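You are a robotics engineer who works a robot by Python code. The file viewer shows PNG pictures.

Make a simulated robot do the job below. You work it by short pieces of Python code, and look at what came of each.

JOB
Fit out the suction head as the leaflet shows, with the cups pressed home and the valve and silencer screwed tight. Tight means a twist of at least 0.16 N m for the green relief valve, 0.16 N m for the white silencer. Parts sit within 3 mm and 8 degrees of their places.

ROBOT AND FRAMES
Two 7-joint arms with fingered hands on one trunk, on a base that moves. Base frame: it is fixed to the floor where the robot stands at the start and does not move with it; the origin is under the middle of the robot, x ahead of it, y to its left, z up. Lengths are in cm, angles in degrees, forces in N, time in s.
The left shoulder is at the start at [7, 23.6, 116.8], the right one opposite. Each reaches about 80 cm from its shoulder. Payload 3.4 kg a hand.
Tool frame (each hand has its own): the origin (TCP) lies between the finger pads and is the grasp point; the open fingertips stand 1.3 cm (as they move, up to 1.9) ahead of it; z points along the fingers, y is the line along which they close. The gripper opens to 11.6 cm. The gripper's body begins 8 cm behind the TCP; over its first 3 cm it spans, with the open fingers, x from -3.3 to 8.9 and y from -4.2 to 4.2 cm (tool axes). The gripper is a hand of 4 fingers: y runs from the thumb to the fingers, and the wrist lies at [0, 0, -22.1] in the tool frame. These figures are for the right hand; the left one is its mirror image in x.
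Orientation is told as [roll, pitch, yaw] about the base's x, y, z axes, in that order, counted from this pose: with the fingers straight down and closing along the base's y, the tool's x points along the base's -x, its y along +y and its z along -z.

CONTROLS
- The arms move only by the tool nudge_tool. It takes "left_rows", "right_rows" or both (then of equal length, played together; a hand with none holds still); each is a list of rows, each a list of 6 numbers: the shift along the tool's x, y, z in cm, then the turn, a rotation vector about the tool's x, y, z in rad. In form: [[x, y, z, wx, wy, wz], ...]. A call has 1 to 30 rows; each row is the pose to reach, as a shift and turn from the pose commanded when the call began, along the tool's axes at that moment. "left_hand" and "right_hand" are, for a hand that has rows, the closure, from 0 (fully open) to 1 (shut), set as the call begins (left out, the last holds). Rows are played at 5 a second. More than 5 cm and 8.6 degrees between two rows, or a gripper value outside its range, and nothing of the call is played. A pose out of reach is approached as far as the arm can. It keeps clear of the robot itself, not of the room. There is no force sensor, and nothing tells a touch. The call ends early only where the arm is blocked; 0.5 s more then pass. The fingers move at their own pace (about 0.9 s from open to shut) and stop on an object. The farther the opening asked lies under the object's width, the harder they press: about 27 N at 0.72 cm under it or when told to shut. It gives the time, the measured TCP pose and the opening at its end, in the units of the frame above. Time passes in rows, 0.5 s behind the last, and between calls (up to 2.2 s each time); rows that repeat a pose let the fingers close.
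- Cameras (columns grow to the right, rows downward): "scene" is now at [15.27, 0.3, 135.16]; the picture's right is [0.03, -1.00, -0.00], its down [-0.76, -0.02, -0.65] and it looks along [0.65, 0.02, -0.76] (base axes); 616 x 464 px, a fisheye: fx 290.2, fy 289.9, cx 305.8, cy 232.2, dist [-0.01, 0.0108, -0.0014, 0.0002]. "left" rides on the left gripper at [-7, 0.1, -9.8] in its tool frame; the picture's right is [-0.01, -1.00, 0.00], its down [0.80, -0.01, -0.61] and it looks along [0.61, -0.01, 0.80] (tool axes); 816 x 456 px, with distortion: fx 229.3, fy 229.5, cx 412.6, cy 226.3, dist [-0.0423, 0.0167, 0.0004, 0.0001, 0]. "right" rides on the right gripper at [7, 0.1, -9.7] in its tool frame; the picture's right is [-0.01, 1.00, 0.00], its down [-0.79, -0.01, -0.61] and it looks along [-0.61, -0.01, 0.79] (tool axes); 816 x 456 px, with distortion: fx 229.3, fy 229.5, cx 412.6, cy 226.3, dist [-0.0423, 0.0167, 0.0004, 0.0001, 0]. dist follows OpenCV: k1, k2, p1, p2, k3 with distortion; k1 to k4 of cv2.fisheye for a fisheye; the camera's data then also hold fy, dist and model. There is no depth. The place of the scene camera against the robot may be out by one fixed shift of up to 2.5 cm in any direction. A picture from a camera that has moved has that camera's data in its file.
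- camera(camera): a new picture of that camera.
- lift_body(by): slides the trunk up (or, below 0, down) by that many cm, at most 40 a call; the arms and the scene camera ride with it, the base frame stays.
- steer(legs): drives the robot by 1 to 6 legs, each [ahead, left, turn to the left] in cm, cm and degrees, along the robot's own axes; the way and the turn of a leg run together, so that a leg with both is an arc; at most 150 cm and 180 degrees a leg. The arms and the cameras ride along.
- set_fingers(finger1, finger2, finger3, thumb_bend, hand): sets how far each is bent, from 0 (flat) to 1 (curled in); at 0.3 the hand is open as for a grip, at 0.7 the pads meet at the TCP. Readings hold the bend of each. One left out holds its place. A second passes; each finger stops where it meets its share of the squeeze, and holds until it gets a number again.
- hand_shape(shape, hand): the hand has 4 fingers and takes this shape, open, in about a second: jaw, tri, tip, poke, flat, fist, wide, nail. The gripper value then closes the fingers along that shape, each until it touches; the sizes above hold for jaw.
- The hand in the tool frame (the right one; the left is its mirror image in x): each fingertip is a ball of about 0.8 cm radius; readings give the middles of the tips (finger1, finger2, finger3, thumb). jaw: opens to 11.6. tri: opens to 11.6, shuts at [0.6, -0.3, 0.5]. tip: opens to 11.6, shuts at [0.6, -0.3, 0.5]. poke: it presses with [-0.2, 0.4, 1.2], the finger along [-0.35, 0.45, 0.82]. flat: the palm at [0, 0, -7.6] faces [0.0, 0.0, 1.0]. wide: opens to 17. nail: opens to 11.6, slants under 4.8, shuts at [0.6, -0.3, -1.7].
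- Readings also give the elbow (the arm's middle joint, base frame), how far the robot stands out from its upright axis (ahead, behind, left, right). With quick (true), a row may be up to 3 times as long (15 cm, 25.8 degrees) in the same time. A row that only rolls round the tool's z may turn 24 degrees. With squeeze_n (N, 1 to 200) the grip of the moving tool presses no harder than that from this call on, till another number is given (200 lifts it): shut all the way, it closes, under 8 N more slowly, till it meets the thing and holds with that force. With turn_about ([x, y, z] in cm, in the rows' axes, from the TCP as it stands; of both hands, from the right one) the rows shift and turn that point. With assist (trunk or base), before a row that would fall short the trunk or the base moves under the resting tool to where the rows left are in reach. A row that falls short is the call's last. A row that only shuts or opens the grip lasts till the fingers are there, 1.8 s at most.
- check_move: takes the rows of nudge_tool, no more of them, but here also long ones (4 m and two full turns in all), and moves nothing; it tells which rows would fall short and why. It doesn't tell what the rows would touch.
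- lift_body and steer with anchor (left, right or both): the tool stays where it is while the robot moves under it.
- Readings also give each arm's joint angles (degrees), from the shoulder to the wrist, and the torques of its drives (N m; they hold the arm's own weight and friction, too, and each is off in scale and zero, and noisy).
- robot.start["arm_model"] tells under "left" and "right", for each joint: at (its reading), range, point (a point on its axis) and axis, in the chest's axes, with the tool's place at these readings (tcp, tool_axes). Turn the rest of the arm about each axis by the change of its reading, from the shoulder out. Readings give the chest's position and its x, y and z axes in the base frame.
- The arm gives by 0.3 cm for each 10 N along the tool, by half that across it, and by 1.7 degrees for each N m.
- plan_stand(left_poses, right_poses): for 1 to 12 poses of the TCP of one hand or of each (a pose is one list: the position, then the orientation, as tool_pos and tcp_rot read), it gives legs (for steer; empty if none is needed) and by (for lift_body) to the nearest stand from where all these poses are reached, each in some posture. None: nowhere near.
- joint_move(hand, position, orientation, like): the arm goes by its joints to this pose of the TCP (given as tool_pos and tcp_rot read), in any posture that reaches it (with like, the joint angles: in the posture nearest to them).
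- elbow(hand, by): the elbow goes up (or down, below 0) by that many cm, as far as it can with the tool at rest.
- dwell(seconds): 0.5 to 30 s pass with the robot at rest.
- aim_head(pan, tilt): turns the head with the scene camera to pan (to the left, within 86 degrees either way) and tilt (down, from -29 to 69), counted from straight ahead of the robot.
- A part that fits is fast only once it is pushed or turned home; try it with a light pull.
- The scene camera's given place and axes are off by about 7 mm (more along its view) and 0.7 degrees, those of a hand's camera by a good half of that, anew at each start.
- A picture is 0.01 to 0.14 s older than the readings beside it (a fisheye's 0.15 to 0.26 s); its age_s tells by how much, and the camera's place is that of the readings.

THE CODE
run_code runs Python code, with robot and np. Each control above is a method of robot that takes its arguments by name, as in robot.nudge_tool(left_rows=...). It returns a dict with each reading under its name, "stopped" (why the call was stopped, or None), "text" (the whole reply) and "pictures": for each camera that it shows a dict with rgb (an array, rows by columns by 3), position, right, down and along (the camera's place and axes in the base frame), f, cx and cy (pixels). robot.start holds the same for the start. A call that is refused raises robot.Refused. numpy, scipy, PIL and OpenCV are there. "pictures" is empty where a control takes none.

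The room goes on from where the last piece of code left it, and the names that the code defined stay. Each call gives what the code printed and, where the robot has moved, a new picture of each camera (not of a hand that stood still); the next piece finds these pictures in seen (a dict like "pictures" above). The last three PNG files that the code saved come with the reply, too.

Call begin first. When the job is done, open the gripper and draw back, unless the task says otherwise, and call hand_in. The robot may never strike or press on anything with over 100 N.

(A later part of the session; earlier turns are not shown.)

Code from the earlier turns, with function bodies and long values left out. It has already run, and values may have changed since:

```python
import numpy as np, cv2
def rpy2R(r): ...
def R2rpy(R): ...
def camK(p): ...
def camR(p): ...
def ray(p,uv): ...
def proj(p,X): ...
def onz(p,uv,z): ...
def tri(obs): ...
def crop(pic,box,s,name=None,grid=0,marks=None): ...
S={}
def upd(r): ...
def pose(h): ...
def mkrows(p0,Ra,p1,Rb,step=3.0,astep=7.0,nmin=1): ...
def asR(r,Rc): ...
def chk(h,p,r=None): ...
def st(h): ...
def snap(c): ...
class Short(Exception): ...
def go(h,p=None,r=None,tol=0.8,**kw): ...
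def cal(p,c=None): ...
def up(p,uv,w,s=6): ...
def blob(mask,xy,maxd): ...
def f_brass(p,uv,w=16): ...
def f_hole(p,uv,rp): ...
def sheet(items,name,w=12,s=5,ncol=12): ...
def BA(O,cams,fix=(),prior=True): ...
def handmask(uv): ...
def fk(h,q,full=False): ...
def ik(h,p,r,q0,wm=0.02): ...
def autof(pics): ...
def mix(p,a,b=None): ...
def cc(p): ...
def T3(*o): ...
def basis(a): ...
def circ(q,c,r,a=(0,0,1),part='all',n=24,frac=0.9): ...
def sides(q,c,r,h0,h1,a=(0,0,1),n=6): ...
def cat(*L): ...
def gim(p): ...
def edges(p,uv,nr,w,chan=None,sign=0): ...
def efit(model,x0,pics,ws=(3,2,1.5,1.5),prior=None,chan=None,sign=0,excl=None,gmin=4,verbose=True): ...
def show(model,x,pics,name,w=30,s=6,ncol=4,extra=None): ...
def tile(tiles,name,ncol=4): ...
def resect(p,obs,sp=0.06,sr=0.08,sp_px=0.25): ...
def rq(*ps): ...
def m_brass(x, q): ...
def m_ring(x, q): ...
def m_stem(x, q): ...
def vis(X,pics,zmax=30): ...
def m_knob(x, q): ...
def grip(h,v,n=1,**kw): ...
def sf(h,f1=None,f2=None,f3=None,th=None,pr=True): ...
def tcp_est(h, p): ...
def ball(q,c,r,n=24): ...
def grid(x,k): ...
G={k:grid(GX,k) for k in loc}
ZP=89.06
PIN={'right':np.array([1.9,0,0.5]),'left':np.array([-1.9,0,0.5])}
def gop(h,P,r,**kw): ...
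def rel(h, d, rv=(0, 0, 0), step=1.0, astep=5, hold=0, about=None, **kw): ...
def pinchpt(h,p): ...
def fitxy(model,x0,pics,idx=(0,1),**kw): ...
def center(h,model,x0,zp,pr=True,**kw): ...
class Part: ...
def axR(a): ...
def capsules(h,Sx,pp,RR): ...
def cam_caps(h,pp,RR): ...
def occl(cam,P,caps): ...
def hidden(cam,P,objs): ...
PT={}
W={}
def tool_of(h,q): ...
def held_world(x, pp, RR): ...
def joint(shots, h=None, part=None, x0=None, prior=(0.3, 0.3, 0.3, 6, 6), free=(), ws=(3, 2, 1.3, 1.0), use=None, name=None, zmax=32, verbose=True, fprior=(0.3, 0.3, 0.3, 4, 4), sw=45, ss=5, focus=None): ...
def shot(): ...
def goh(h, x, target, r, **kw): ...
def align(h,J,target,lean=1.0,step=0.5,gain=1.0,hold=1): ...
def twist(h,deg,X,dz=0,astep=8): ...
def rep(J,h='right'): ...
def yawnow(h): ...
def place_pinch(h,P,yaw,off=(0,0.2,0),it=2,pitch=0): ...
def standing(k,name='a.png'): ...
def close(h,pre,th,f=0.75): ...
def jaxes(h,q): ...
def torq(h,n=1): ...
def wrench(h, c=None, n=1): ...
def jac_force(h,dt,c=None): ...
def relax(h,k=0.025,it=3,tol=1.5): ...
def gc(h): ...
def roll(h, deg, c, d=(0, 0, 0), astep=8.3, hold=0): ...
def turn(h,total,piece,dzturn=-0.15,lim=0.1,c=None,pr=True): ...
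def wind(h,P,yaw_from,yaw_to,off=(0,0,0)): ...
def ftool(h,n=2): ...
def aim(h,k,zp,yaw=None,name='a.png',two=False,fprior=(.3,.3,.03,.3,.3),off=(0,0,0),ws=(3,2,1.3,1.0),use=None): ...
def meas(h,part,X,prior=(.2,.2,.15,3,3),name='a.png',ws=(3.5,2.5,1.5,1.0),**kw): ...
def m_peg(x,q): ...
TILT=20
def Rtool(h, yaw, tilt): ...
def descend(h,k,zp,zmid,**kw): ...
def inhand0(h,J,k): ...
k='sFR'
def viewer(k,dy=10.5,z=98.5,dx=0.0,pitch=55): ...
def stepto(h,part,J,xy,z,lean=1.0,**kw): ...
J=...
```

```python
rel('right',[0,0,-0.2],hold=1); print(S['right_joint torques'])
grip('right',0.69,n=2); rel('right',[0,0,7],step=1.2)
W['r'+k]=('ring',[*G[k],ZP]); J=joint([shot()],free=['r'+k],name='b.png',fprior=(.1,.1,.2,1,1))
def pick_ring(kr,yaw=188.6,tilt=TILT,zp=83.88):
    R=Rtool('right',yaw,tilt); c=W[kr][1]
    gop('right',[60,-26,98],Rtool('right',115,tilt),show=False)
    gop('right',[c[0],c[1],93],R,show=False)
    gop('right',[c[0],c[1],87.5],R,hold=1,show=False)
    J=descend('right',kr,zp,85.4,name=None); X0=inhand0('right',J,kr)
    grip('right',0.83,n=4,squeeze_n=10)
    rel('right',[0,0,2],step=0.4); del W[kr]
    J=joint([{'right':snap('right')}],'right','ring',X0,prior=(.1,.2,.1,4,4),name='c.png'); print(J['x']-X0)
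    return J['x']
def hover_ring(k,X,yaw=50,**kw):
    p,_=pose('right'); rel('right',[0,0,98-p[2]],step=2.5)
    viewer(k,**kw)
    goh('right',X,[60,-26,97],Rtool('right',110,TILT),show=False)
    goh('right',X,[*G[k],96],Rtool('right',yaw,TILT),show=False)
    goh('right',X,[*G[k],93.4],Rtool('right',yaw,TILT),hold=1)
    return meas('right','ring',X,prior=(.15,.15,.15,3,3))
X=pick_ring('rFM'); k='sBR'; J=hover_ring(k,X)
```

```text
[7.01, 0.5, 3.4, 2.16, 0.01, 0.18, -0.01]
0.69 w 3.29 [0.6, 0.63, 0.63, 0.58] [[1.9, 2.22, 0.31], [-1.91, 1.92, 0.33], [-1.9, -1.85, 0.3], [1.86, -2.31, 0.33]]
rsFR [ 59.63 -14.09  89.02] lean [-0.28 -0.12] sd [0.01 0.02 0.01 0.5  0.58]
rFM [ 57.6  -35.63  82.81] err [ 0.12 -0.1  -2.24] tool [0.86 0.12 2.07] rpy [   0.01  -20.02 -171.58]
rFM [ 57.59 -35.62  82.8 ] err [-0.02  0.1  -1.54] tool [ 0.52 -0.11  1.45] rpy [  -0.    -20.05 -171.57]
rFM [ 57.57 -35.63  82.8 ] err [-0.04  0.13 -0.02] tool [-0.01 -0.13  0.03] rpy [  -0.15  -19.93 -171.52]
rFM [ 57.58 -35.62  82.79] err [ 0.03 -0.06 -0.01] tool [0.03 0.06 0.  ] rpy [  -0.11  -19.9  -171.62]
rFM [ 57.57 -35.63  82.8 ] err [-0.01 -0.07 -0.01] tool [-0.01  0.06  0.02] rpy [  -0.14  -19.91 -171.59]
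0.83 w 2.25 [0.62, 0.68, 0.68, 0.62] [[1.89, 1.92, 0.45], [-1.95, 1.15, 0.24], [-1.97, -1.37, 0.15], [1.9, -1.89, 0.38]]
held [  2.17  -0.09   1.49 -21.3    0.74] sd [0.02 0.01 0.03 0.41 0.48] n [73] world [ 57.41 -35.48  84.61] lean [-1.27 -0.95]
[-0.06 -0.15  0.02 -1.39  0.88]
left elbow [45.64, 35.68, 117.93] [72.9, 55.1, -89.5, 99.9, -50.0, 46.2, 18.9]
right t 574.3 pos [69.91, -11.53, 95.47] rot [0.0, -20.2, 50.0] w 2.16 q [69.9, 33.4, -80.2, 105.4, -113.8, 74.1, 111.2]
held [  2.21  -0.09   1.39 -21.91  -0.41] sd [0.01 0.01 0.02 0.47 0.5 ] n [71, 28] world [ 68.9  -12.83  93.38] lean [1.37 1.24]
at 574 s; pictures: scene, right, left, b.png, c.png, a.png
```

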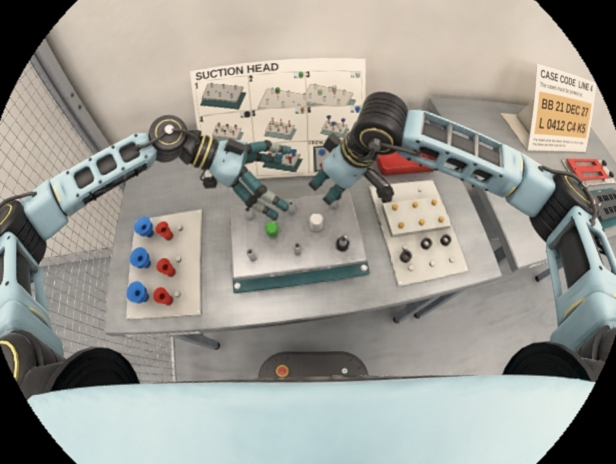

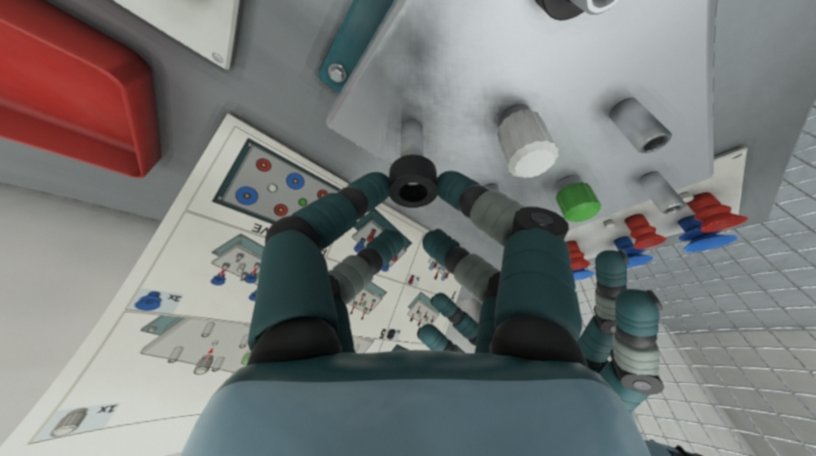

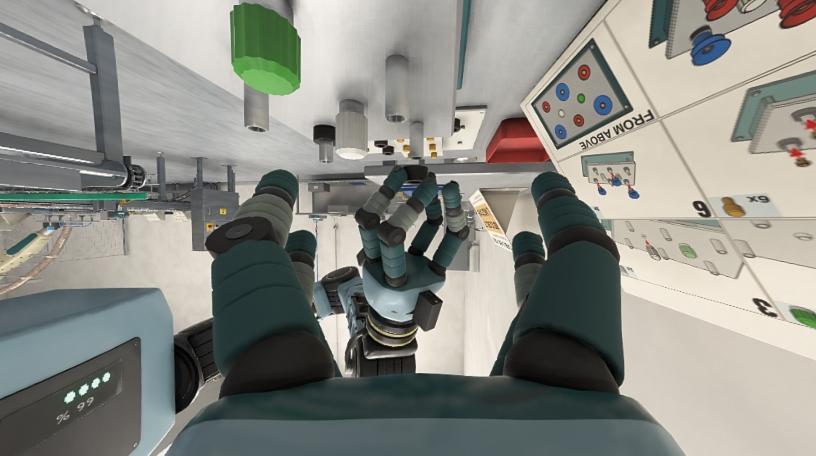

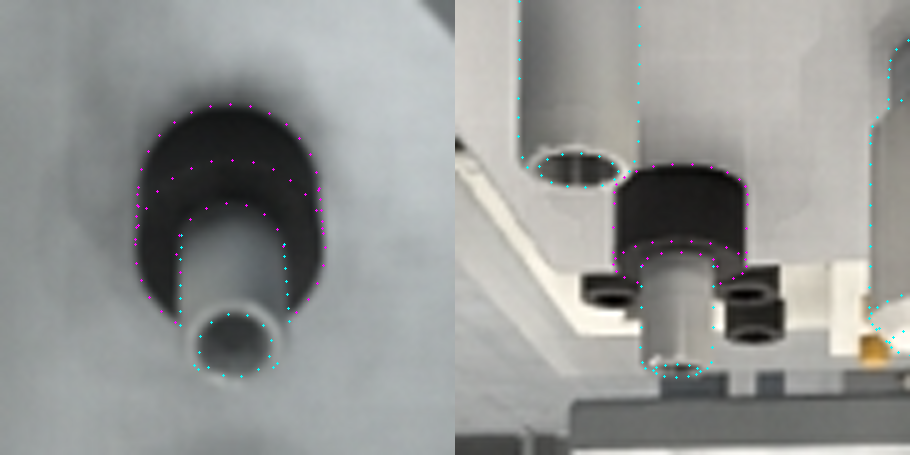

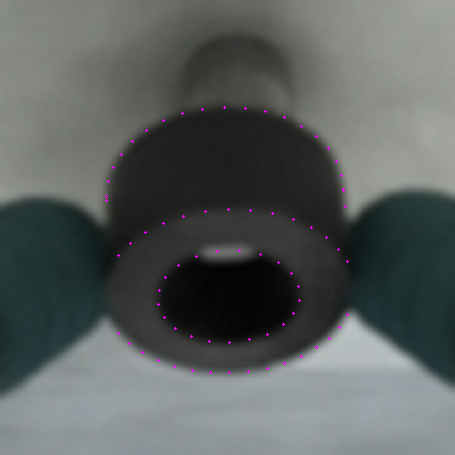

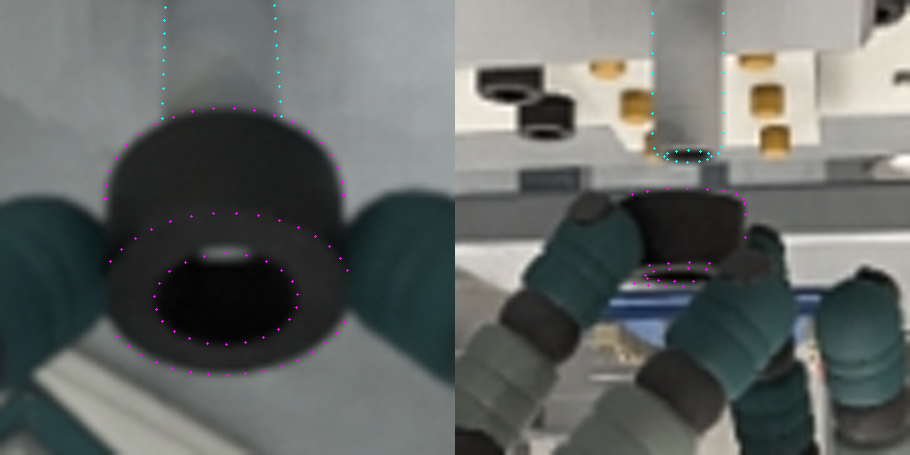

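```python
def fine(h,part,J,xy,z,tol=0.06,it=5,**kw):
    for i in range(it):
        J=stepto(h,part,J,xy,z,lean=1.0 if i<2 else 0,**kw)
        if np.linalg.norm(J['c'][:2]-xy)<tol and np.degrees(np.linalg.norm(J['a'][:2]))<1.5: break
    return J
def put_ring(k,J):
    pr=dict(prior=(.1,.1,.1,2,2))
    J=fine('right','ring',J,G[k],92.8,**pr)
    for z in (92.4,92.0,91.3,90.5,89.7,89.1):
        J=stepto('right','ring',J,G[k],z,lean=0,**pr)
        if J['c'][2]>z+0.25 or np.degrees(np.linalg.norm(J['a'][:2]))>5: raise Short('ring lags or tilts')
    rel('right',[0,0,-0.2],hold=1)
    grip('right',0.69,n=4); rel('right',[0,0,7],step=1.2)
    W['r'+k]=('ring',[*G[k],ZP]); return joint([shot()],free=['r'+k],name='b.png',fprior=(.1,.1,.2,1,1))
J=put_ring(k,J)
X=pick_ring('rBR'); k='sFM'; J=hover_ring(k,X)
```

```text
z 92.92 err [0.08 0.04] lean [ 0.3  -0.08] x [  2.22  -0.08   1.36 -22.08  -0.65] F [-1.39 -1.15  0.01] tq [10.68, 0.01, 6.13, 2.12]
z 92.74 err [0.   0.02] lean [-0.16  0.09] x [  2.22  -0.09   1.37 -22.16  -0.44] F [-1.21 -1.23  0.02] tq [10.62, 0.06, 5.93, 2.02]
z 92.49 err [-0.01 -0.07] lean [-0.1   0.06] x [  2.23  -0.08   1.35 -22.24  -0.56] F [-1.51 -1.19 -0.04] tq [10.61, 0.05, 5.97, 1.65]
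z 91.98 err [0.   0.01] lean [0.94 1.36] x [  2.25  -0.09   1.36 -23.84  -0.55] F [-1.46 -1.34 -0.05] tq [10.63, 0.01, 6.01, 2.04]
z 91.26 err [ 0.01 -0.01] lean [0.92 0.96] x [  2.25  -0.09   1.35 -23.54  -0.82] F [-1.43 -0.97  0.03] tq [10.54, -0.84, 6.01, 1.79]
z 90.54 err [-0.03 -0.06] lean [0.21 0.58] x [  2.23  -0.09   1.34 -22.77  -0.53] F [-1.45 -1.12 -0.01] tq [10.52, -0.4, 5.99, 1.88]
z 89.6 err [-0.01  0.04] lean [ 0.08 -0.33] x [  2.21  -0.1    1.39 -22.07  -0.98] F [-1.39 -1.48 -0.01] tq [10.44, -0.94, 5.84, 2.06]
z 89.15 err [0.04 0.02] lean [-0.39  0.5 ] x [  2.23  -0.09   1.36 -22.29  -0.1 ] F [-1.85 -1.5  -0.04] tq [10.62, 0.05, 6.08, 1.77]
0.69 w 3.57 [0.57, 0.58, 0.58, 0.58] [[1.87, 2.73, 0.35], [-1.94, 2.46, 0.52], [-1.85, -2.54, 0.47], [1.91, -2.67, 0.48]]
rsBR [ 69.1  -12.68  89.04] lean [-0.25 -0.31] sd [0.01 0.02 0.01 0.49 0.55]
rBR [ 63.34 -40.33  82.81] err [ 0.12  0.24 -2.05] tool [ 0.85 -0.21  1.88] rpy [  -0.06  -20.03 -171.4 ]
rBR [ 63.33 -40.33  82.81] err [-0.02 -0.05 -1.55] tool [0.5  0.05 1.47] rpy [  -0.11  -20.02 -171.35]
rBR [ 63.31 -40.32  82.8 ] err [-0.17 -0.1  -0.11] tool [-0.14  0.07  0.16] rpy [  -0.07  -20.01 -171.43]
rBR [ 63.32 -40.27  82.8 ] err [ 0.05  0.02 -0.02] tool [ 0.05 -0.01 -0.  ] rpy [  -0.05  -20.04 -171.38]
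0.83 w 2.12 [0.62, 0.67, 0.68, 0.62] [[1.93, 1.92, 0.39], [-1.8, 1.3, 0.28], [-1.89, -1.2, 0.33], [1.92, -1.94, 0.4]]
held [  2.36  -0.08   1.46 -21.2    0.76] sd [0.02 0.01 0.03 0.41 0.45] n [75] world [ 63.36 -40.29  84.66] lean [-1.14 -1.01]
[ 0.06 -0.07  0.02 -1.16  0.81]
left elbow [35.11, 41.32, 120.68] [66.8, 80.4, -89.6, 122.1, -48.8, 45.0, 11.6]
right t 607.9 pos [59.16, -3.79, 95.45] rot [-0.1, -19.7, 50.2] w 2.09 q [69.7, 22.1, -85.7, 117.8, -122.3, 81.4, 134.4]
held [  2.51  -0.09   1.32 -20.77  -0.58] sd [0.01 0.01 0.02 0.48 0.51] n [70, 28] world [58.02 -5.27 93.45] lean [0.91 0.54]
at 608 s; pictures: scene, right, left, b.png, c.png, a.png
```

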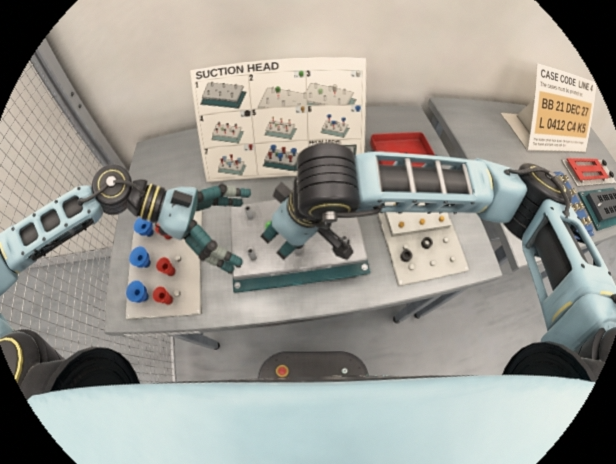

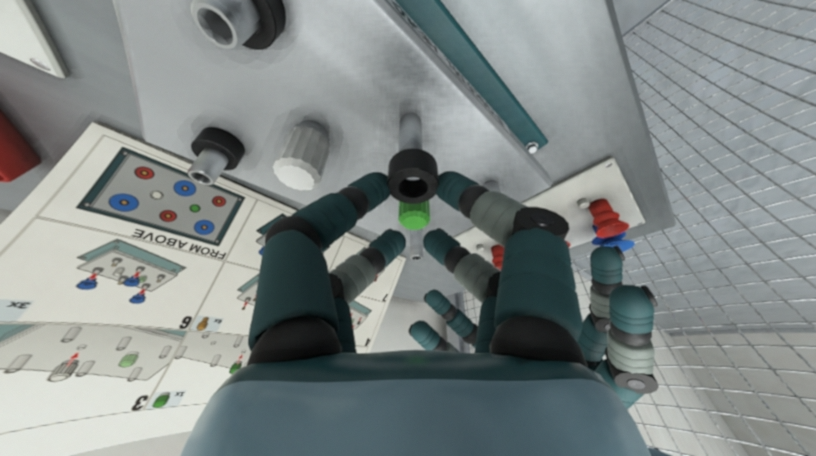

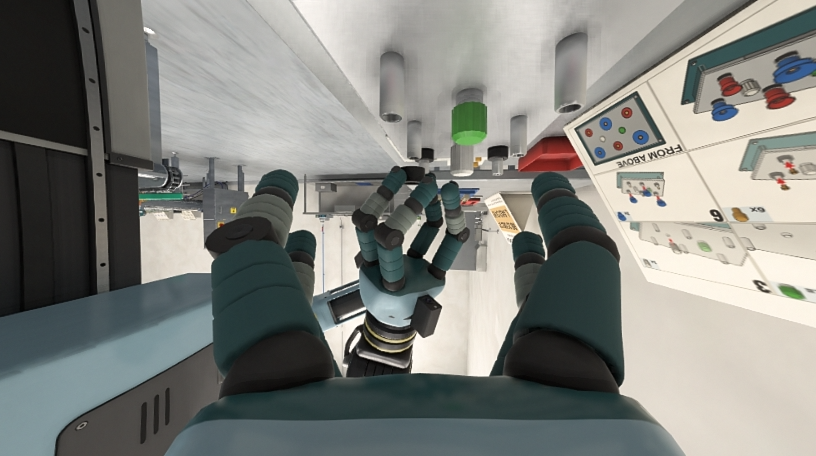

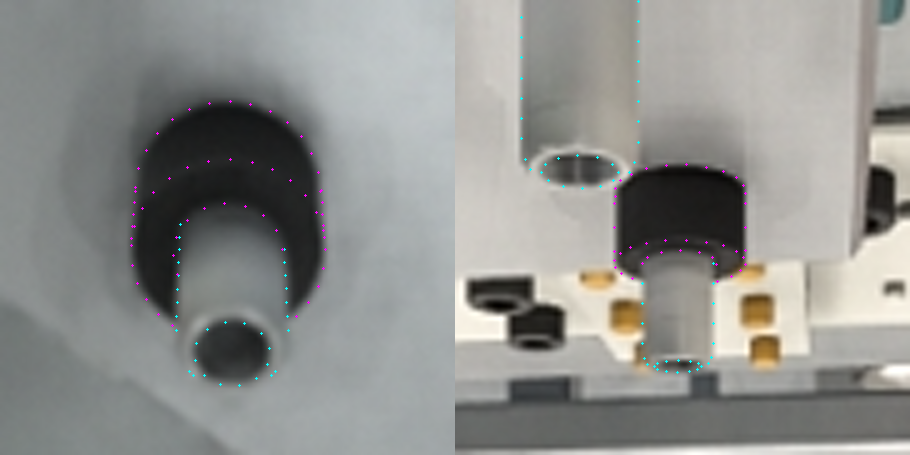

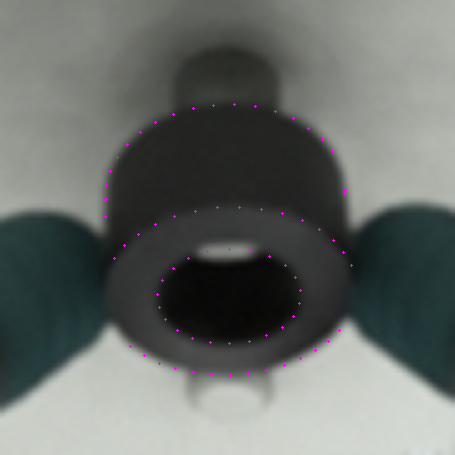

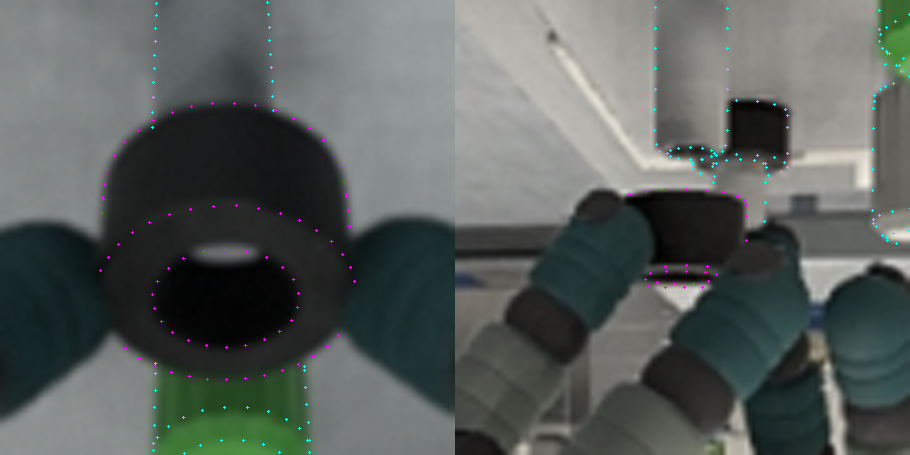

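```python
J=put_ring(k,J)
```

```text
z 92.89 err [-0.15 -0.14] lean [0.23 0.22] x [  2.52  -0.09   1.32 -20.94  -0.38] F [-1.17 -1.28 -0.05] tq [9.24, -0.72, 5.64, 1.87]
z 92.67 err [ 0.01 -0.05] lean [ 0.39 -0.5 ] x [  2.53  -0.11   1.33 -21.04  -1.02] F [-1.13 -1.06 -0.01] tq [9.4, -1.61, 5.71, 2.03]
z 92.36 err [ 0.   -0.03] lean [ 0.01 -0.6 ] x [  2.53  -0.11   1.35 -20.76  -0.78] F [-1.05 -0.95 -0.02] tq [9.31, -0.94, 5.75, 2.0]
z 91.97 err [0.01 0.07] lean [-0.72 -0.33] x [  2.53  -0.12   1.36 -20.56   0.01] F [-1.01 -0.76 -0.02] tq [9.6, -0.8, 5.79, 2.31]
z 91.29 err [-0.02  0.03] lean [ 0.6  -0.05] x [  2.56  -0.1    1.35 -21.53  -0.91] F [-1.26 -1.3  -0.01] tq [9.27, -0.86, 5.64, 2.21]
z 90.57 err [-0.01 -0.06] lean [0.53 0.42] x [  2.56  -0.1    1.34 -21.95  -0.47] F [-0.98 -0.51  0.01] tq [9.05, -1.55, 5.32, 2.04]
z 89.72 err [-0.09 -0.06] lean [1.17 0.28] x [  2.55  -0.11   1.32 -22.17  -1.13] F [-0.08 -0.39 -0.03] tq [9.14, -0.81, 5.34, 2.54]
z 89.06 err [0.06 0.04] lean [0.28 0.02] x [  2.58  -0.1    1.33 -21.41  -0.63] F [-1.02 -0.94 -0.02] tq [9.27, -0.98, 5.67, 2.55]
0.69 w 3.37 [0.6, 0.6, 0.6, 0.58] [[1.91, 2.38, 0.39], [-1.93, 2.34, 0.37], [-1.81, -2.32, 0.4], [1.74, -2.54, 0.42]]
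rsFM [58.27 -5.23 89.02] lean [-0.27 -0.34] sd [0.01 0.01 0.01 0.5  0.57]
at 620 s; pictures: scene, right, a.png, b.png
```

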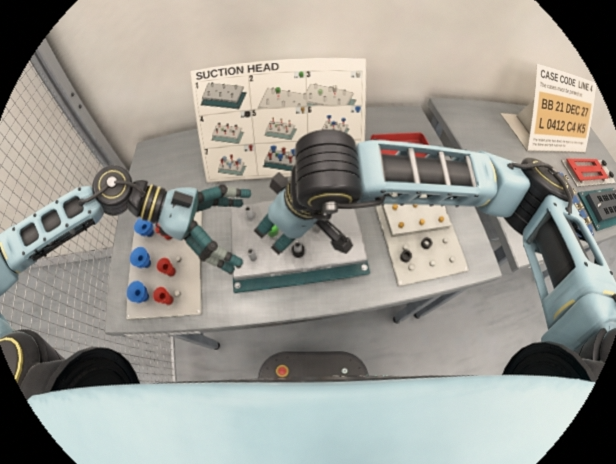

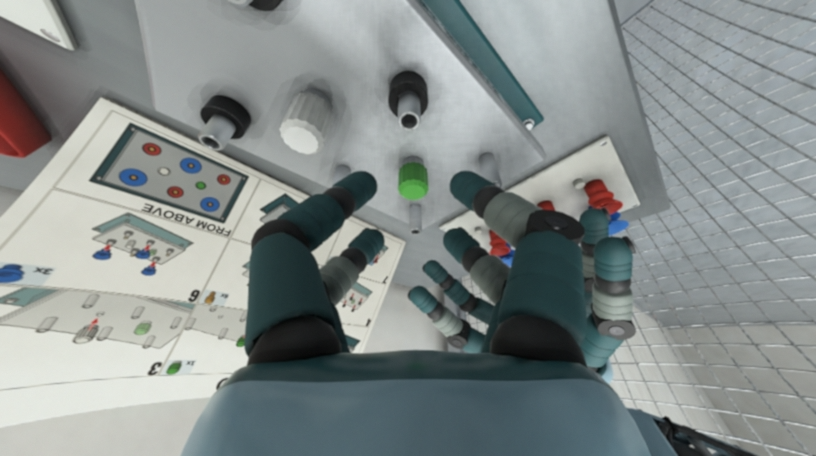

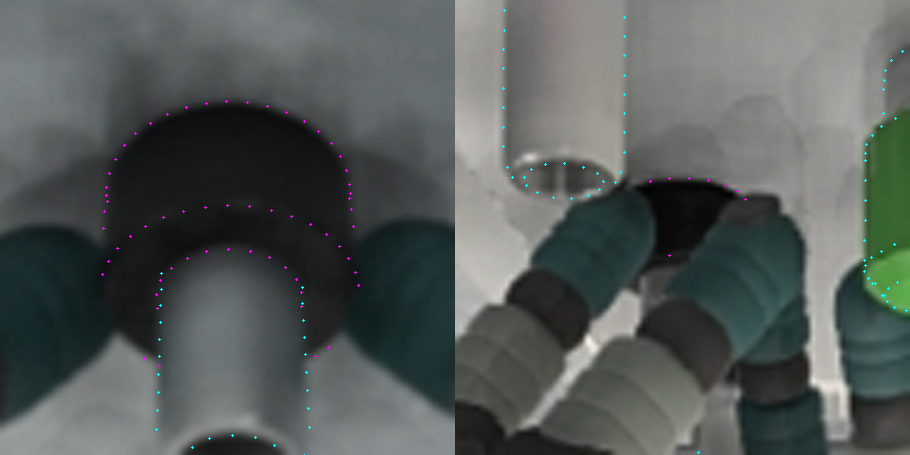

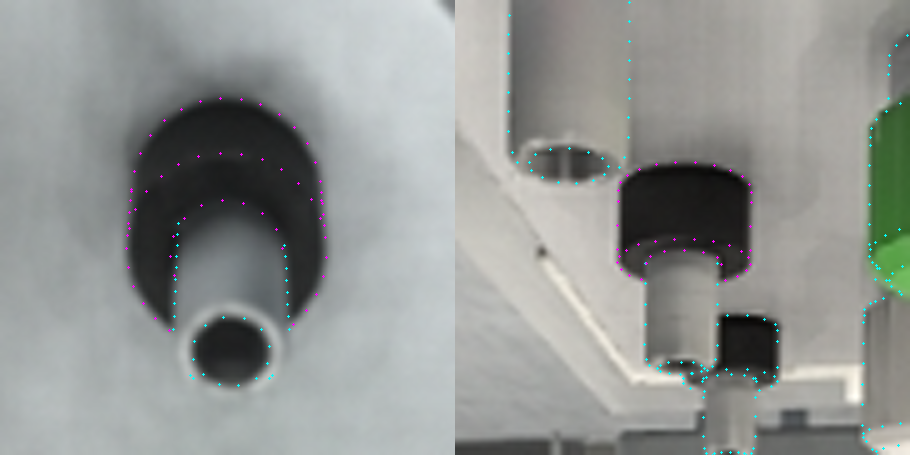

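```python
PIN['right']=np.array([1.84,0,0.43])
def descend(h,k,zp,zmid,tolx=0.04,toly=0.08,tolz=0.08,**kw):
    d,rv,J=aim(h,k,zmid,**kw); rel(h,d,hold=1)
    d,rv,J=aim(h,k,zp,**kw); rel(h,d,step=0.5,hold=1)
    for i in range(6):
        d,rv,J=aim(h,k,zp,**kw); RR=tool_of(h,J['Q'][0])[1]; ey=RR[:,1]; ex=np.cross([0,0,1.],ey)
        if abs(d@ex)<tolx and abs(d@ey)<toly and abs(d[2])<tolz: break
        if i<5: rel(h,d*(1 if i==0 else 0.8),hold=1)
    return J
X=pick_ring('rBM'); k='sBM'; J=hover_ring(k,X); J=put_ring(k,J)
```

```text
rBM [ 62.53 -34.87  82.81] err [ 0.21  0.23 -2.15] tool [ 0.96 -0.2   1.94] rpy [   0.15  -19.84 -171.3 ]
rBM [ 62.51 -34.87  82.81] err [-0.12  0.02 -1.51] tool [ 0.4  -0.04  1.46] rpy [   0.13  -19.86 -171.25]
rBM [ 62.49 -34.84  82.81] err [ 0.06 -0.19 -0.06] tool [0.05 0.2  0.05] rpy [   0.15  -19.8  -171.3 ]
rBM [ 62.49 -34.85  82.8 ] err [-0.02  0.07 -0.02] tool [ 0.   -0.07  0.02] rpy [   0.03  -19.77 -171.17]
0.83 w 2.19 [0.62, 0.66, 0.67, 0.62] [[1.83, 2.02, 0.39], [-1.92, 1.49, 0.29], [-1.91, -1.17, 0.33], [1.97, -1.75, 0.39]]
held [  2.16  -0.01   1.49 -21.75   0.62] sd [0.02 0.01 0.04 0.48 0.57] n [70] world [ 62.47 -34.95  84.76] lean [-1.93 -0.78]
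[-0.04  0.07  0.02 -1.97  0.59]
left elbow [41.41, 38.63, 118.72] [69.0, 66.3, -85.1, 98.9, -44.9, 55.6, 8.7]
right t 642.7 pos [68.59, -2.57, 95.35] rot [0.0, -20.2, 50.1] w 1.9 q [74.3, 17.4, -85.6, 97.0, -115.2, 73.8, 120.3]
held [  2.14   0.02   1.46 -22.02  -0.68] sd [0.01 0.01 0.02 0.48 0.55] n [65, 24] world [67.53 -3.7  93.3 ] lean [1.5  1.07]
z 92.89 err [ 0.07 -0.06] lean [-0.47  0.88] x [  2.13   0.01   1.45 -22.41  -0.12] F [-1.01 -0.9  -0.03] tq [11.65, -1.19, 6.28, 1.52]
z 92.74 err [ 0.06 -0.02] lean [ 0.48 -0.48] x [  2.08   0.04   1.5  -22.29  -0.66] F [-0.95 -1.2  -0.06] tq [11.17, -0.75, 6.27, 1.76]
z 92.72 err [0.06 0.11] lean [ 1.13 -1.02] x [  2.08   0.05   1.54 -22.35  -1.63] F [-1.03 -0.92  0.  ] tq [11.91, -1.57, 6.31, 1.47]
z 92.91 err [-0.03 -0.05] lean [ 0.83 -0.62] x [  2.11   0.04   1.48 -22.53  -1.09] F [-0.88 -0.86 -0.04] tq [11.81, -1.14, 6.32, 1.61]
z 92.45 err [0.   0.01] lean [ 0.54 -0.83] x [  2.09   0.05   1.54 -22.04  -1.  ] F [-1.43 -1.26 -0.02] tq [11.04, -1.3, 6.08, 1.54]
z 91.88 err [-0.06  0.03] lean [ 0.54 -1.28] x [  2.07   0.05   1.55 -21.79  -1.32] F [-1.34 -1.29 -0.05] tq [11.05, -1.61, 6.09, 1.47]
z 91.39 err [ 0.02 -0.07] lean [-1.4  -2.85] x [  2.     0.04   1.53 -19.38  -0.8 ] F [-1.4  -1.07 -0.04] tq [10.99, -0.67, 6.0, 1.82]
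z 90.44 err [0.02 0.01] lean [-1.11 -1.98] x [  1.88   0.03   1.61 -20.23  -0.43] F [-1.35 -1.26  0.02] tq [10.95, -0.81, 6.03, 2.09]
z 89.66 err [0.08 0.04] lean [-0.36 -0.75] x [  1.82   0.03   1.7  -21.65  -0.2 ] F [-1.47 -1.41 -0.05] tq [10.91, -1.42, 6.02, 1.56]
z 89.11 err [-0.02  0.08] lean [0.89 0.01] x [  1.83   0.02   1.7  -23.04  -0.73] F [-1.45 -1.23  0.01] tq [10.88, -1.32, 5.94, 1.83]
0.69 w 3.7 [0.58, 0.58, 0.58, 0.57] [[1.89, 2.65, 0.42], [-1.93, 2.56, 0.45], [-1.89, -2.49, 0.36], [1.94, -2.62, 0.39]]
rsBM [67.71 -3.69 89.02] lean [-0.02 -0.66] sd [0.01 0.01 0.01 0.49 0.56]
at 656 s; pictures: scene, right, left, c.png, a.png, b.png
```

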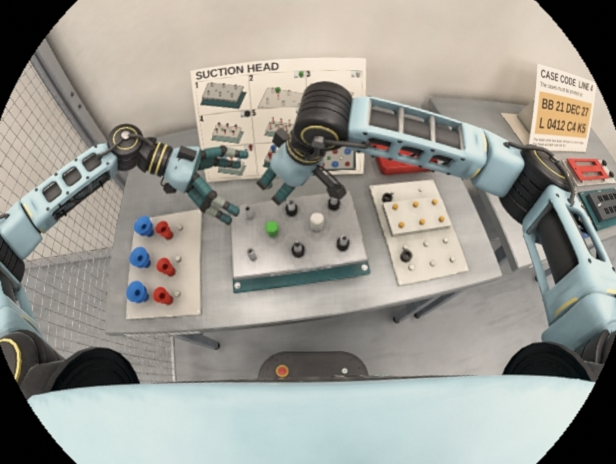

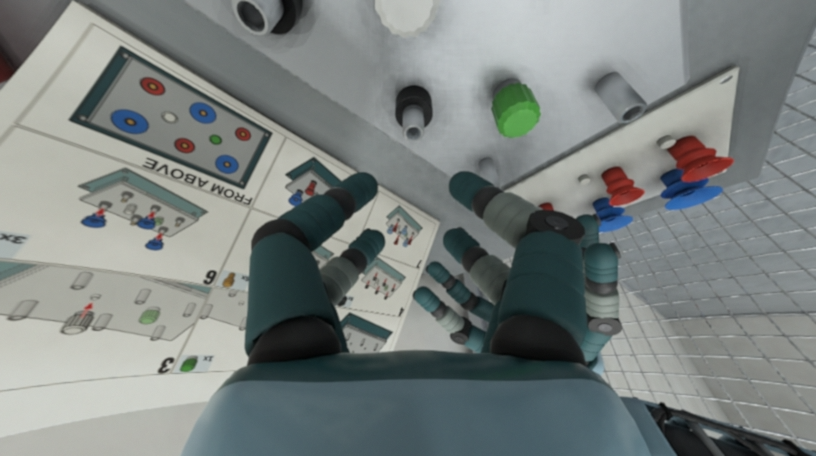

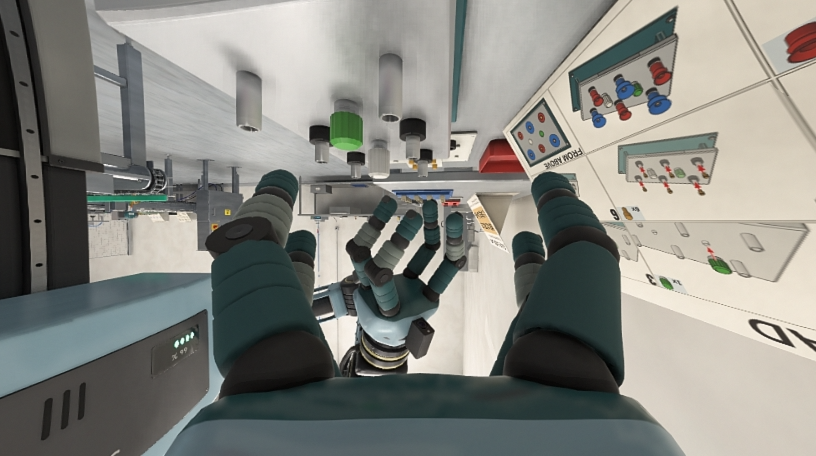

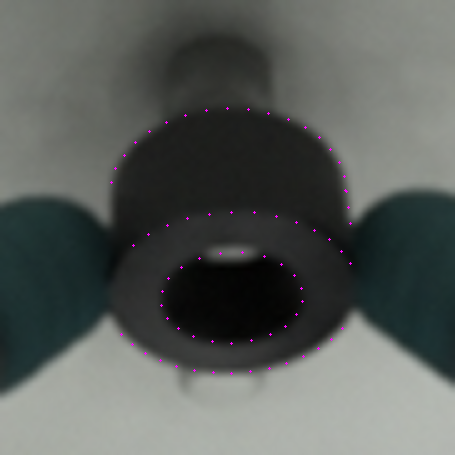

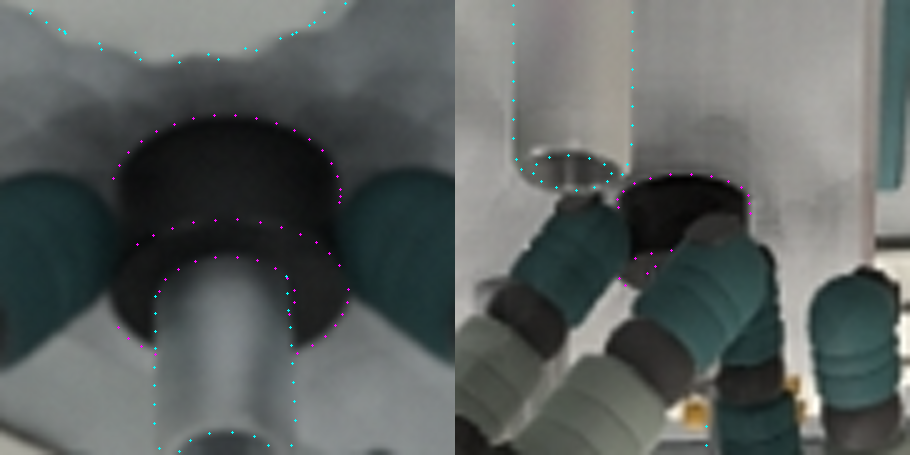

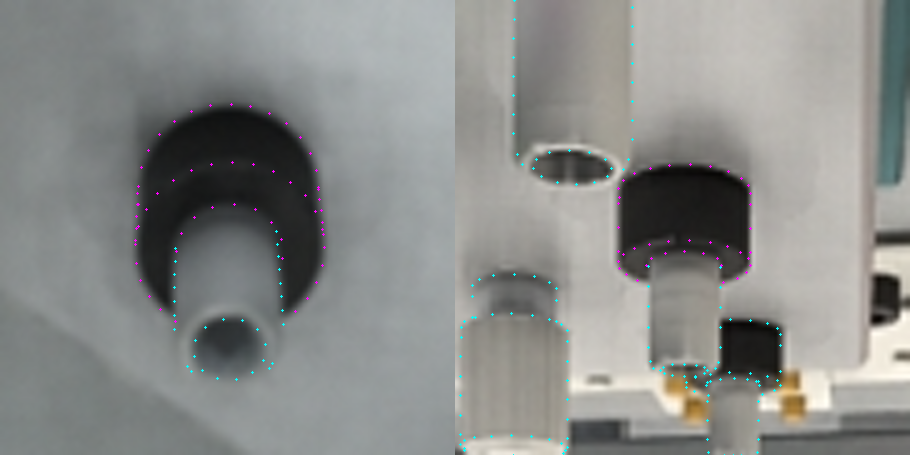

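```python
PIN['right']=np.array([1.865,0,0.43])
X=pick_ring('rL'); k='sFL'; J=hover_ring(k,X); J=put_ring(k,J)
```

```text
rL [ 59.37 -29.14  82.81] err [ 0.13  0.01 -2.26] tool [0.89 0.01 2.08] rpy [  -0.07  -19.84 -171.17]
rL [ 59.31 -29.11  82.81] err [ 0.01 -0.02 -1.5 ] tool [0.52 0.02 1.41] rpy [   0.02  -19.91 -171.19]
rL [ 59.38 -29.06  82.8 ] err [-0.12  0.22  0.03] tool [-0.09 -0.23  0.  ] rpy [  -0.03  -19.77 -171.25]
rL [ 59.3  -29.07  82.82] err [-0.08 -0.02 -0.11] tool [-0.04  0.01  0.13] rpy [   0.1   -19.85 -171.26]
rL [ 59.26 -29.09  82.82] err [ 0.05 -0.07 -0.06] tool [0.06 0.08 0.05] rpy [  -0.04  -19.79 -171.21]
0.83 w 2.11 [0.62, 0.67, 0.67, 0.63] [[1.85, 1.98, 0.39], [-1.87, 1.34, 0.25], [-1.95, -1.34, 0.3], [1.95, -1.84, 0.45]]
held [  2.3    0.01   1.54 -21.33  -1.  ] sd [0.02 0.01 0.04 0.51 0.57] n [72] world [ 59.33 -29.03  84.69] lean [-1.72  0.67]
[ 0.01 -0.06  0.06 -1.53 -0.97]
left elbow [30.4, 42.15, 123.04] [62.6, 92.5, -86.7, 117.2, -38.7, 56.1, -4.5]
right t 680.2 pos [57.93, 4.97, 95.58] rot [0.2, -20.0, 49.9] w 1.93 q [72.8, 4.1, -89.3, 103.8, -122.1, 80.2, 140.0]
held [  2.34   0.03   1.49 -20.21  -0.76] sd [0.01 0.01 0.02 0.46 0.52] n [76, 30] world [56.85  3.77 93.42] lean [ 0.71 -0.44]
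z 92.8 err [-0.07  0.04] lean [0.5  0.29] x [  2.34   0.04   1.5  -20.73  -1.05] F [-1.12 -1.3   0.01] tq [9.42, -1.64, 5.89, 2.02]
z 92.84 err [ 0.03 -0.08] lean [-0.17  0.12] x [  2.33   0.04   1.51 -20.51  -0.98] F [-1.3  -0.77  0.03] tq [10.32, -1.71, 5.92, 1.95]
z 92.83 err [ 0.06 -0.08] lean [-0.55 -0.13] x [  2.33   0.04   1.51 -20.08  -0.9 ] F [-0.9  -0.72 -0.02] tq [10.17, -2.26, 6.1, 1.73]
z 92.76 err [-0.02  0.17] lean [-0.02 -0.32] x [  2.31   0.04   1.54 -20.14  -1.43] F [-0.67 -0.49 -0.05] tq [10.15, -1.59, 6.42, 2.02]
z 92.85 err [-0.05  0.02] lean [-0.25 -0.09] x [  2.34   0.04   1.48 -20.28  -1.06] F [-0.95 -0.73 -0.02] tq [10.17, -1.73, 6.26, 1.99]
z 92.5 err [-0.01  0.03] lean [-0.57 -0.58] x [  2.32   0.04   1.51 -19.69  -1.18] F [-1.19 -1.17  0.  ] tq [9.35, -1.67, 5.9, 1.73]
z 91.95 err [-0.03  0.01] lean [-0.31 -0.36] x [  2.33   0.04   1.5  -19.98  -1.22] F [-1.27 -1.31 -0.01] tq [9.36, -1.99, 5.82, 1.62]
z 91.3 err [-0.01  0.05] lean [-0.66 -1.7 ] x [  2.32   0.04   1.51 -18.73  -1.82] F [-1.27 -1.05  0.01] tq [9.39, -2.23, 5.9, 1.96]
z 90.48 err [ 0.03 -0.04] lean [0.29 0.02] x [  2.33   0.07   1.47 -20.63  -1.49] F [-1.59 -0.82 -0.01] tq [9.32, -2.02, 5.69, 1.5]
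z 89.68 err [-0.04 -0.02] lean [-0.41 -0.75] x [  2.29   0.04   1.54 -19.65  -1.49] F [-0.64 -0.66 -0.05] tq [9.08, -2.67, 5.67, 1.83]
z 89.14 err [0.06 0.09] lean [ 0.36 -0.24] x [  2.31   0.05   1.53 -20.55  -1.73] F [-1.21 -1.18 -0.06] tq [9.28, -1.85, 5.8, 2.26]
0.69 w 3.9 [0.54, 0.58, 0.58, 0.57] [[1.9, 3.08, 0.54], [-1.88, 2.62, 0.37], [-1.94, -2.59, 0.42], [1.93, -2.72, 0.39]]
rsFL [56.94  3.71 89.06] lean [-0.23 -0.32] sd [0.01 0.01 0.01 0.51 0.58]
at 692 s; pictures: scene, right, left, c.png, a.png, b.png
```

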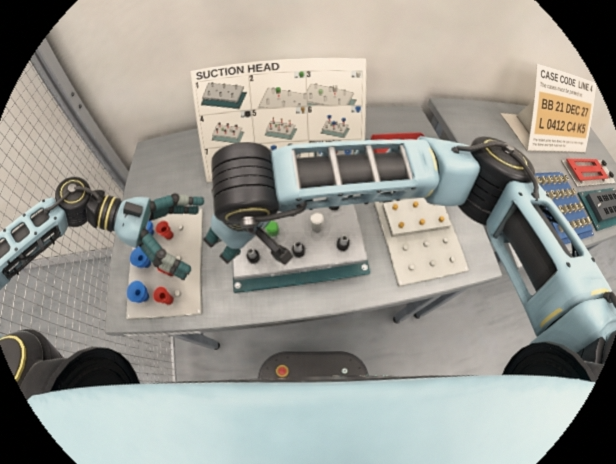

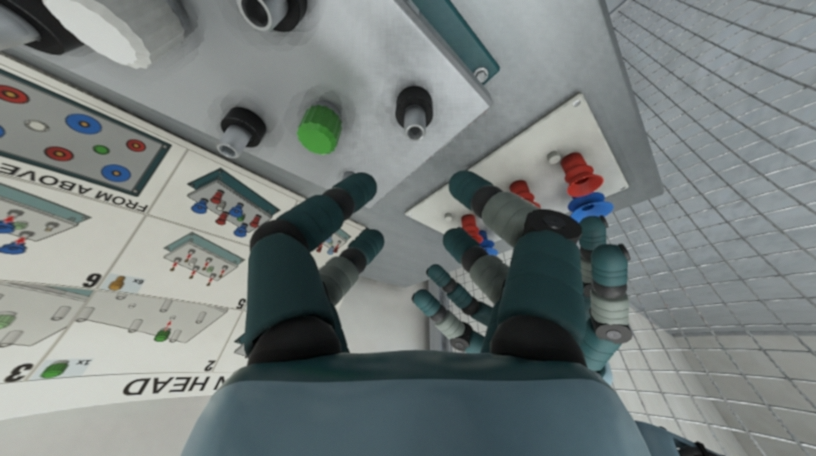

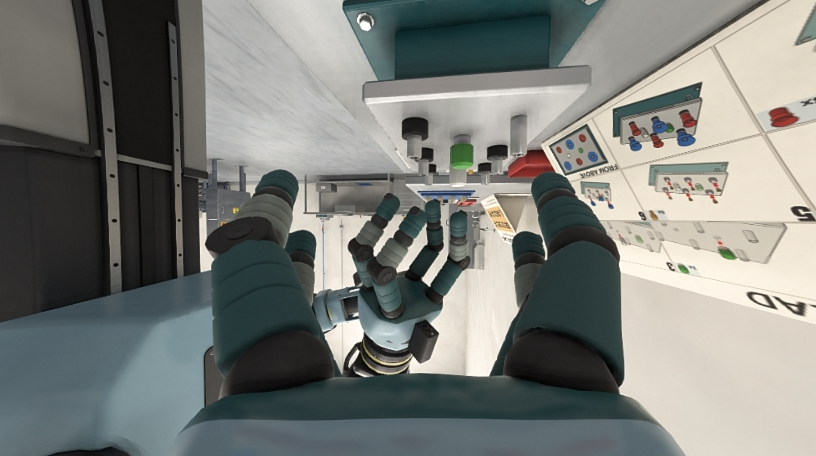

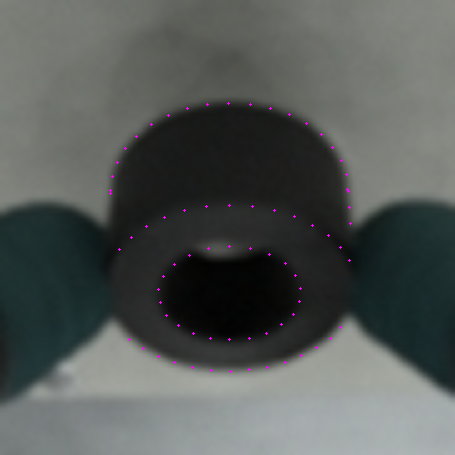

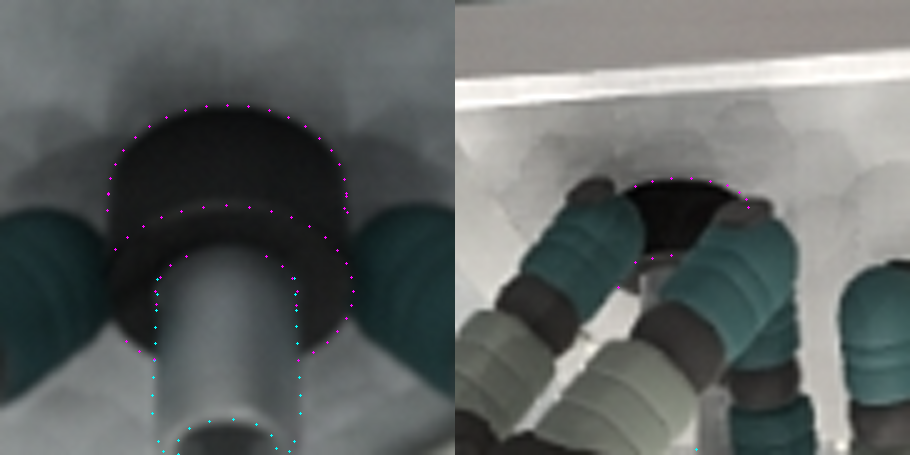

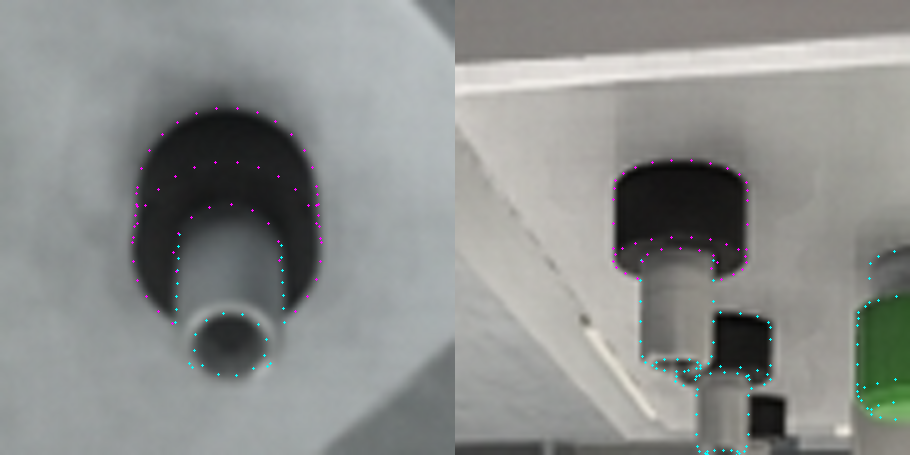

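```python
def pick_ring2(kr,yaw,tilt=TILT,zp=83.88):
    R=Rtool('right',yaw,tilt); c=W[kr][1]
    gop('right',[66,-20,99],Rtool('right',40,tilt),show=False)
    gop('right',[c[0],c[1],95],R,show=True)
    gop('right',[c[0],c[1],87.5],R,hold=1,show=False)
    return descend('right',kr,zp,85.6,name='a.png')
J=pick_ring2('rFar',8.6); print(wrench('right'),S['right_fingertips'])
```

```text
right t 696.5 pos [76.5, -26.59, 96.05] rot [0.4, -20.1, 8.3] w 3.72 q [71.6, 47.7, -78.7, 102.7, -116.9, 76.0, 137.3]
rFar [ 75.04 -26.74  82.82] err [ 0.09  0.05 -2.03] tool [0.61 0.04 1.94] rpy [ -0.18 -19.99   8.56]
rFar [ 75.02 -26.76  82.82] err [-0.05  0.03 -1.64] tool [0.6  0.04 1.52] rpy [ -0.24 -20.     8.53]
rFar [ 75.06 -26.74  82.82] err [ 0.09 -0.12 -0.23] tool [ 0.01 -0.13  0.25] rpy [ -0.21 -20.04   8.52]
rFar [ 75.05 -26.77  82.82] err [-0.02 -0.01 -0.06] tool [ 0.05 -0.01  0.05] rpy [ -0.1  -20.05   8.5 ]
[-0.26  0.72 -0.09] [[1.85, 2.6, 0.49], [-1.88, 2.62, 0.37], [-1.94, -2.59, 0.42], [1.93, -2.72, 0.39]]
at 700 s; pictures: scene, right, a.png
```

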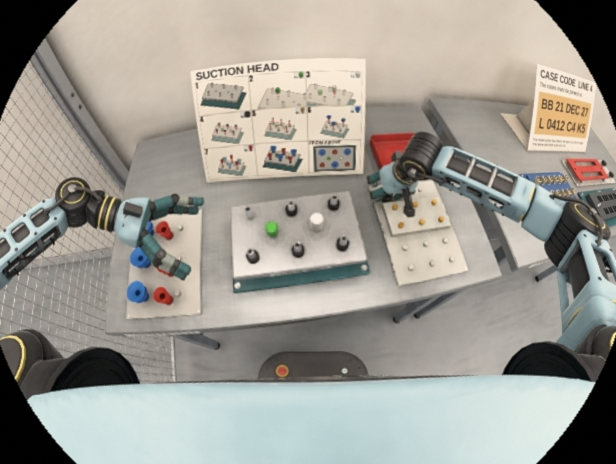

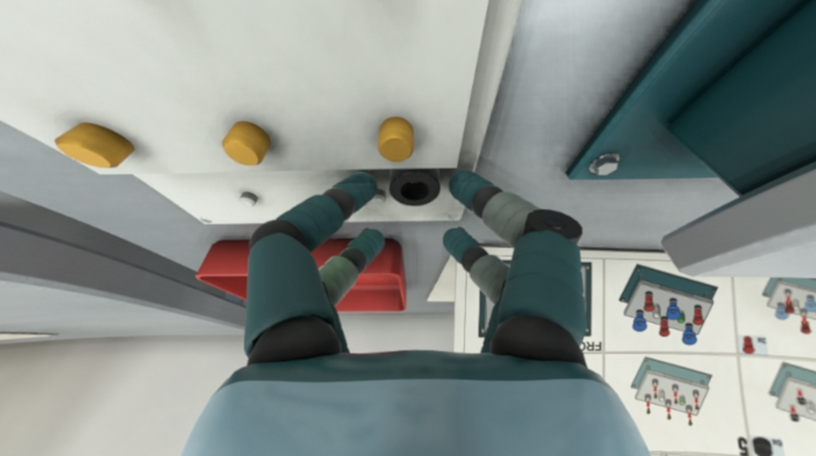

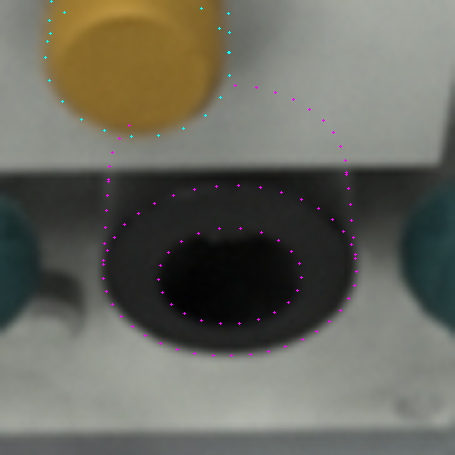

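```python
X0=inhand0('right',J,'rFar'); grip('right',0.83,n=4,squeeze_n=10)
rel('right',[0,0,3.5],step=0.5); del W['rFar']
J=joint([{'right':snap('right')}],'right','ring',X0,prior=(.1,.2,.1,4,4),name='c.png'); X=J['x']
k='sBL'; p,_=pose('right'); rel('right',[0,0,98-p[2]],step=2.5); viewer(k)
goh('right',X,[68,-12,97],Rtool('right',50,TILT),show=False)
goh('right',X,[*G[k],96],Rtool('right',50,TILT),show=False)
goh('right',X,[*G[k],93.4],Rtool('right',50,TILT),hold=1)
J=meas('right','ring',X,prior=(.15,.15,.15,3,3)); J=put_ring(k,J)
```

```text
0.83 w 2.14 [0.63, 0.66, 0.66, 0.62] [[1.95, 1.94, 0.43], [-1.93, 1.46, 0.42], [-1.93, -1.45, 0.26], [1.96, -1.99, 0.39]]
held [  2.27  -0.04   1.51 -22.09   0.01] sd [0.02 0.01 0.04 0.56 0.8 ] n [65] world [ 75.17 -26.94  86.21] lean [1.98 0.49]
left elbow [37.63, 40.89, 119.64] [65.1, 74.9, -82.1, 93.1, -39.1, 65.9, -3.0]
right t 712.1 pos [67.74, 6.48, 95.42] rot [0.0, -20.5, 50.1] w 1.92 q [74.3, -0.5, -86.5, 81.3, -117.1, 73.5, 122.8]
held [  2.3   -0.04   1.49 -20.82  -0.98] sd [0.02 0.01 0.02 0.54 0.56] n [65, 27] world [66.67  5.17 93.31] lean [ 0.96 -0.39]
z 92.82 err [-0.07  0.05] lean [0.22 1.05] x [  2.3   -0.04   1.5  -21.53  -0.75] F [-1.23 -0.56  0.02] tq [11.33, -2.0, 5.75, 1.85]
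z 92.71 err [-0.08 -0.03] lean [0.18 0.11] x [  2.3   -0.04   1.49 -21.46  -0.77] F [-1.29 -0.97  0.03] tq [11.17, -2.09, 6.31, 1.78]
z 92.72 err [-0.12 -0.01] lean [0.4  0.42] x [  2.31  -0.04   1.47 -21.92  -0.65] F [-0.62 -0.84 -0.07] tq [11.54, -1.74, 6.2, 1.72]
z 92.76 err [ 0.08 -0.02] lean [0.52 0.27] x [  2.31  -0.04   1.49 -21.84  -0.74] F [-0.99 -0.79  0.  ] tq [11.85, -1.99, 6.07, 2.01]
z 92.95 err [-0.03  0.  ] lean [-0.11 -0.55] x [  2.25  -0.04   1.59 -20.85  -0.88] F [-0.91 -0.61 -0.  ] tq [11.88, -1.84, 6.2, 1.94]
z 92.37 err [-0.1   0.01] lean [ 0.5  -0.56] x [  2.29  -0.04   1.5  -21.16  -1.33] F [-1.37 -1.23  0.02] tq [11.01, -2.4, 5.84, 1.99]
z 91.98 err [0.01 0.05] lean [ 0.3 -0.3] x [  2.3   -0.04   1.5  -21.33  -1.05] F [-1.43 -1.29 -0.01] tq [11.05, -2.49, 5.8, 1.51]
z 91.42 err [-0.01 -0.03] lean [4.13 3.64] x [  2.41  -0.01   1.43 -26.78  -1.51] F [-2.05 -1.32 -0.01] tq [11.1, -2.36, 5.7, 1.21]
Traceback (most recent call last):
  File "code77", line 9, in <module>
    J=meas('right','ring',X,prior=(.15,.15,.15,3,3)); J=put_ring(k,J)
                                                        ~~~~~~~~^^^^^
  File "code72", line 12, in put_ring
    if J['c'][2]>z+0.25 or np.degrees(np.linalg.norm(J['a'][:2]))>5: raise Short('ring lags or tilts')
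                                                                     ^^^^^^^^^^^^^^^^^^^^^^^^^^^^^^^^^
Short: ring lags or tilts
at 717 s; pictures: scene, right, left, c.png, a.png
```

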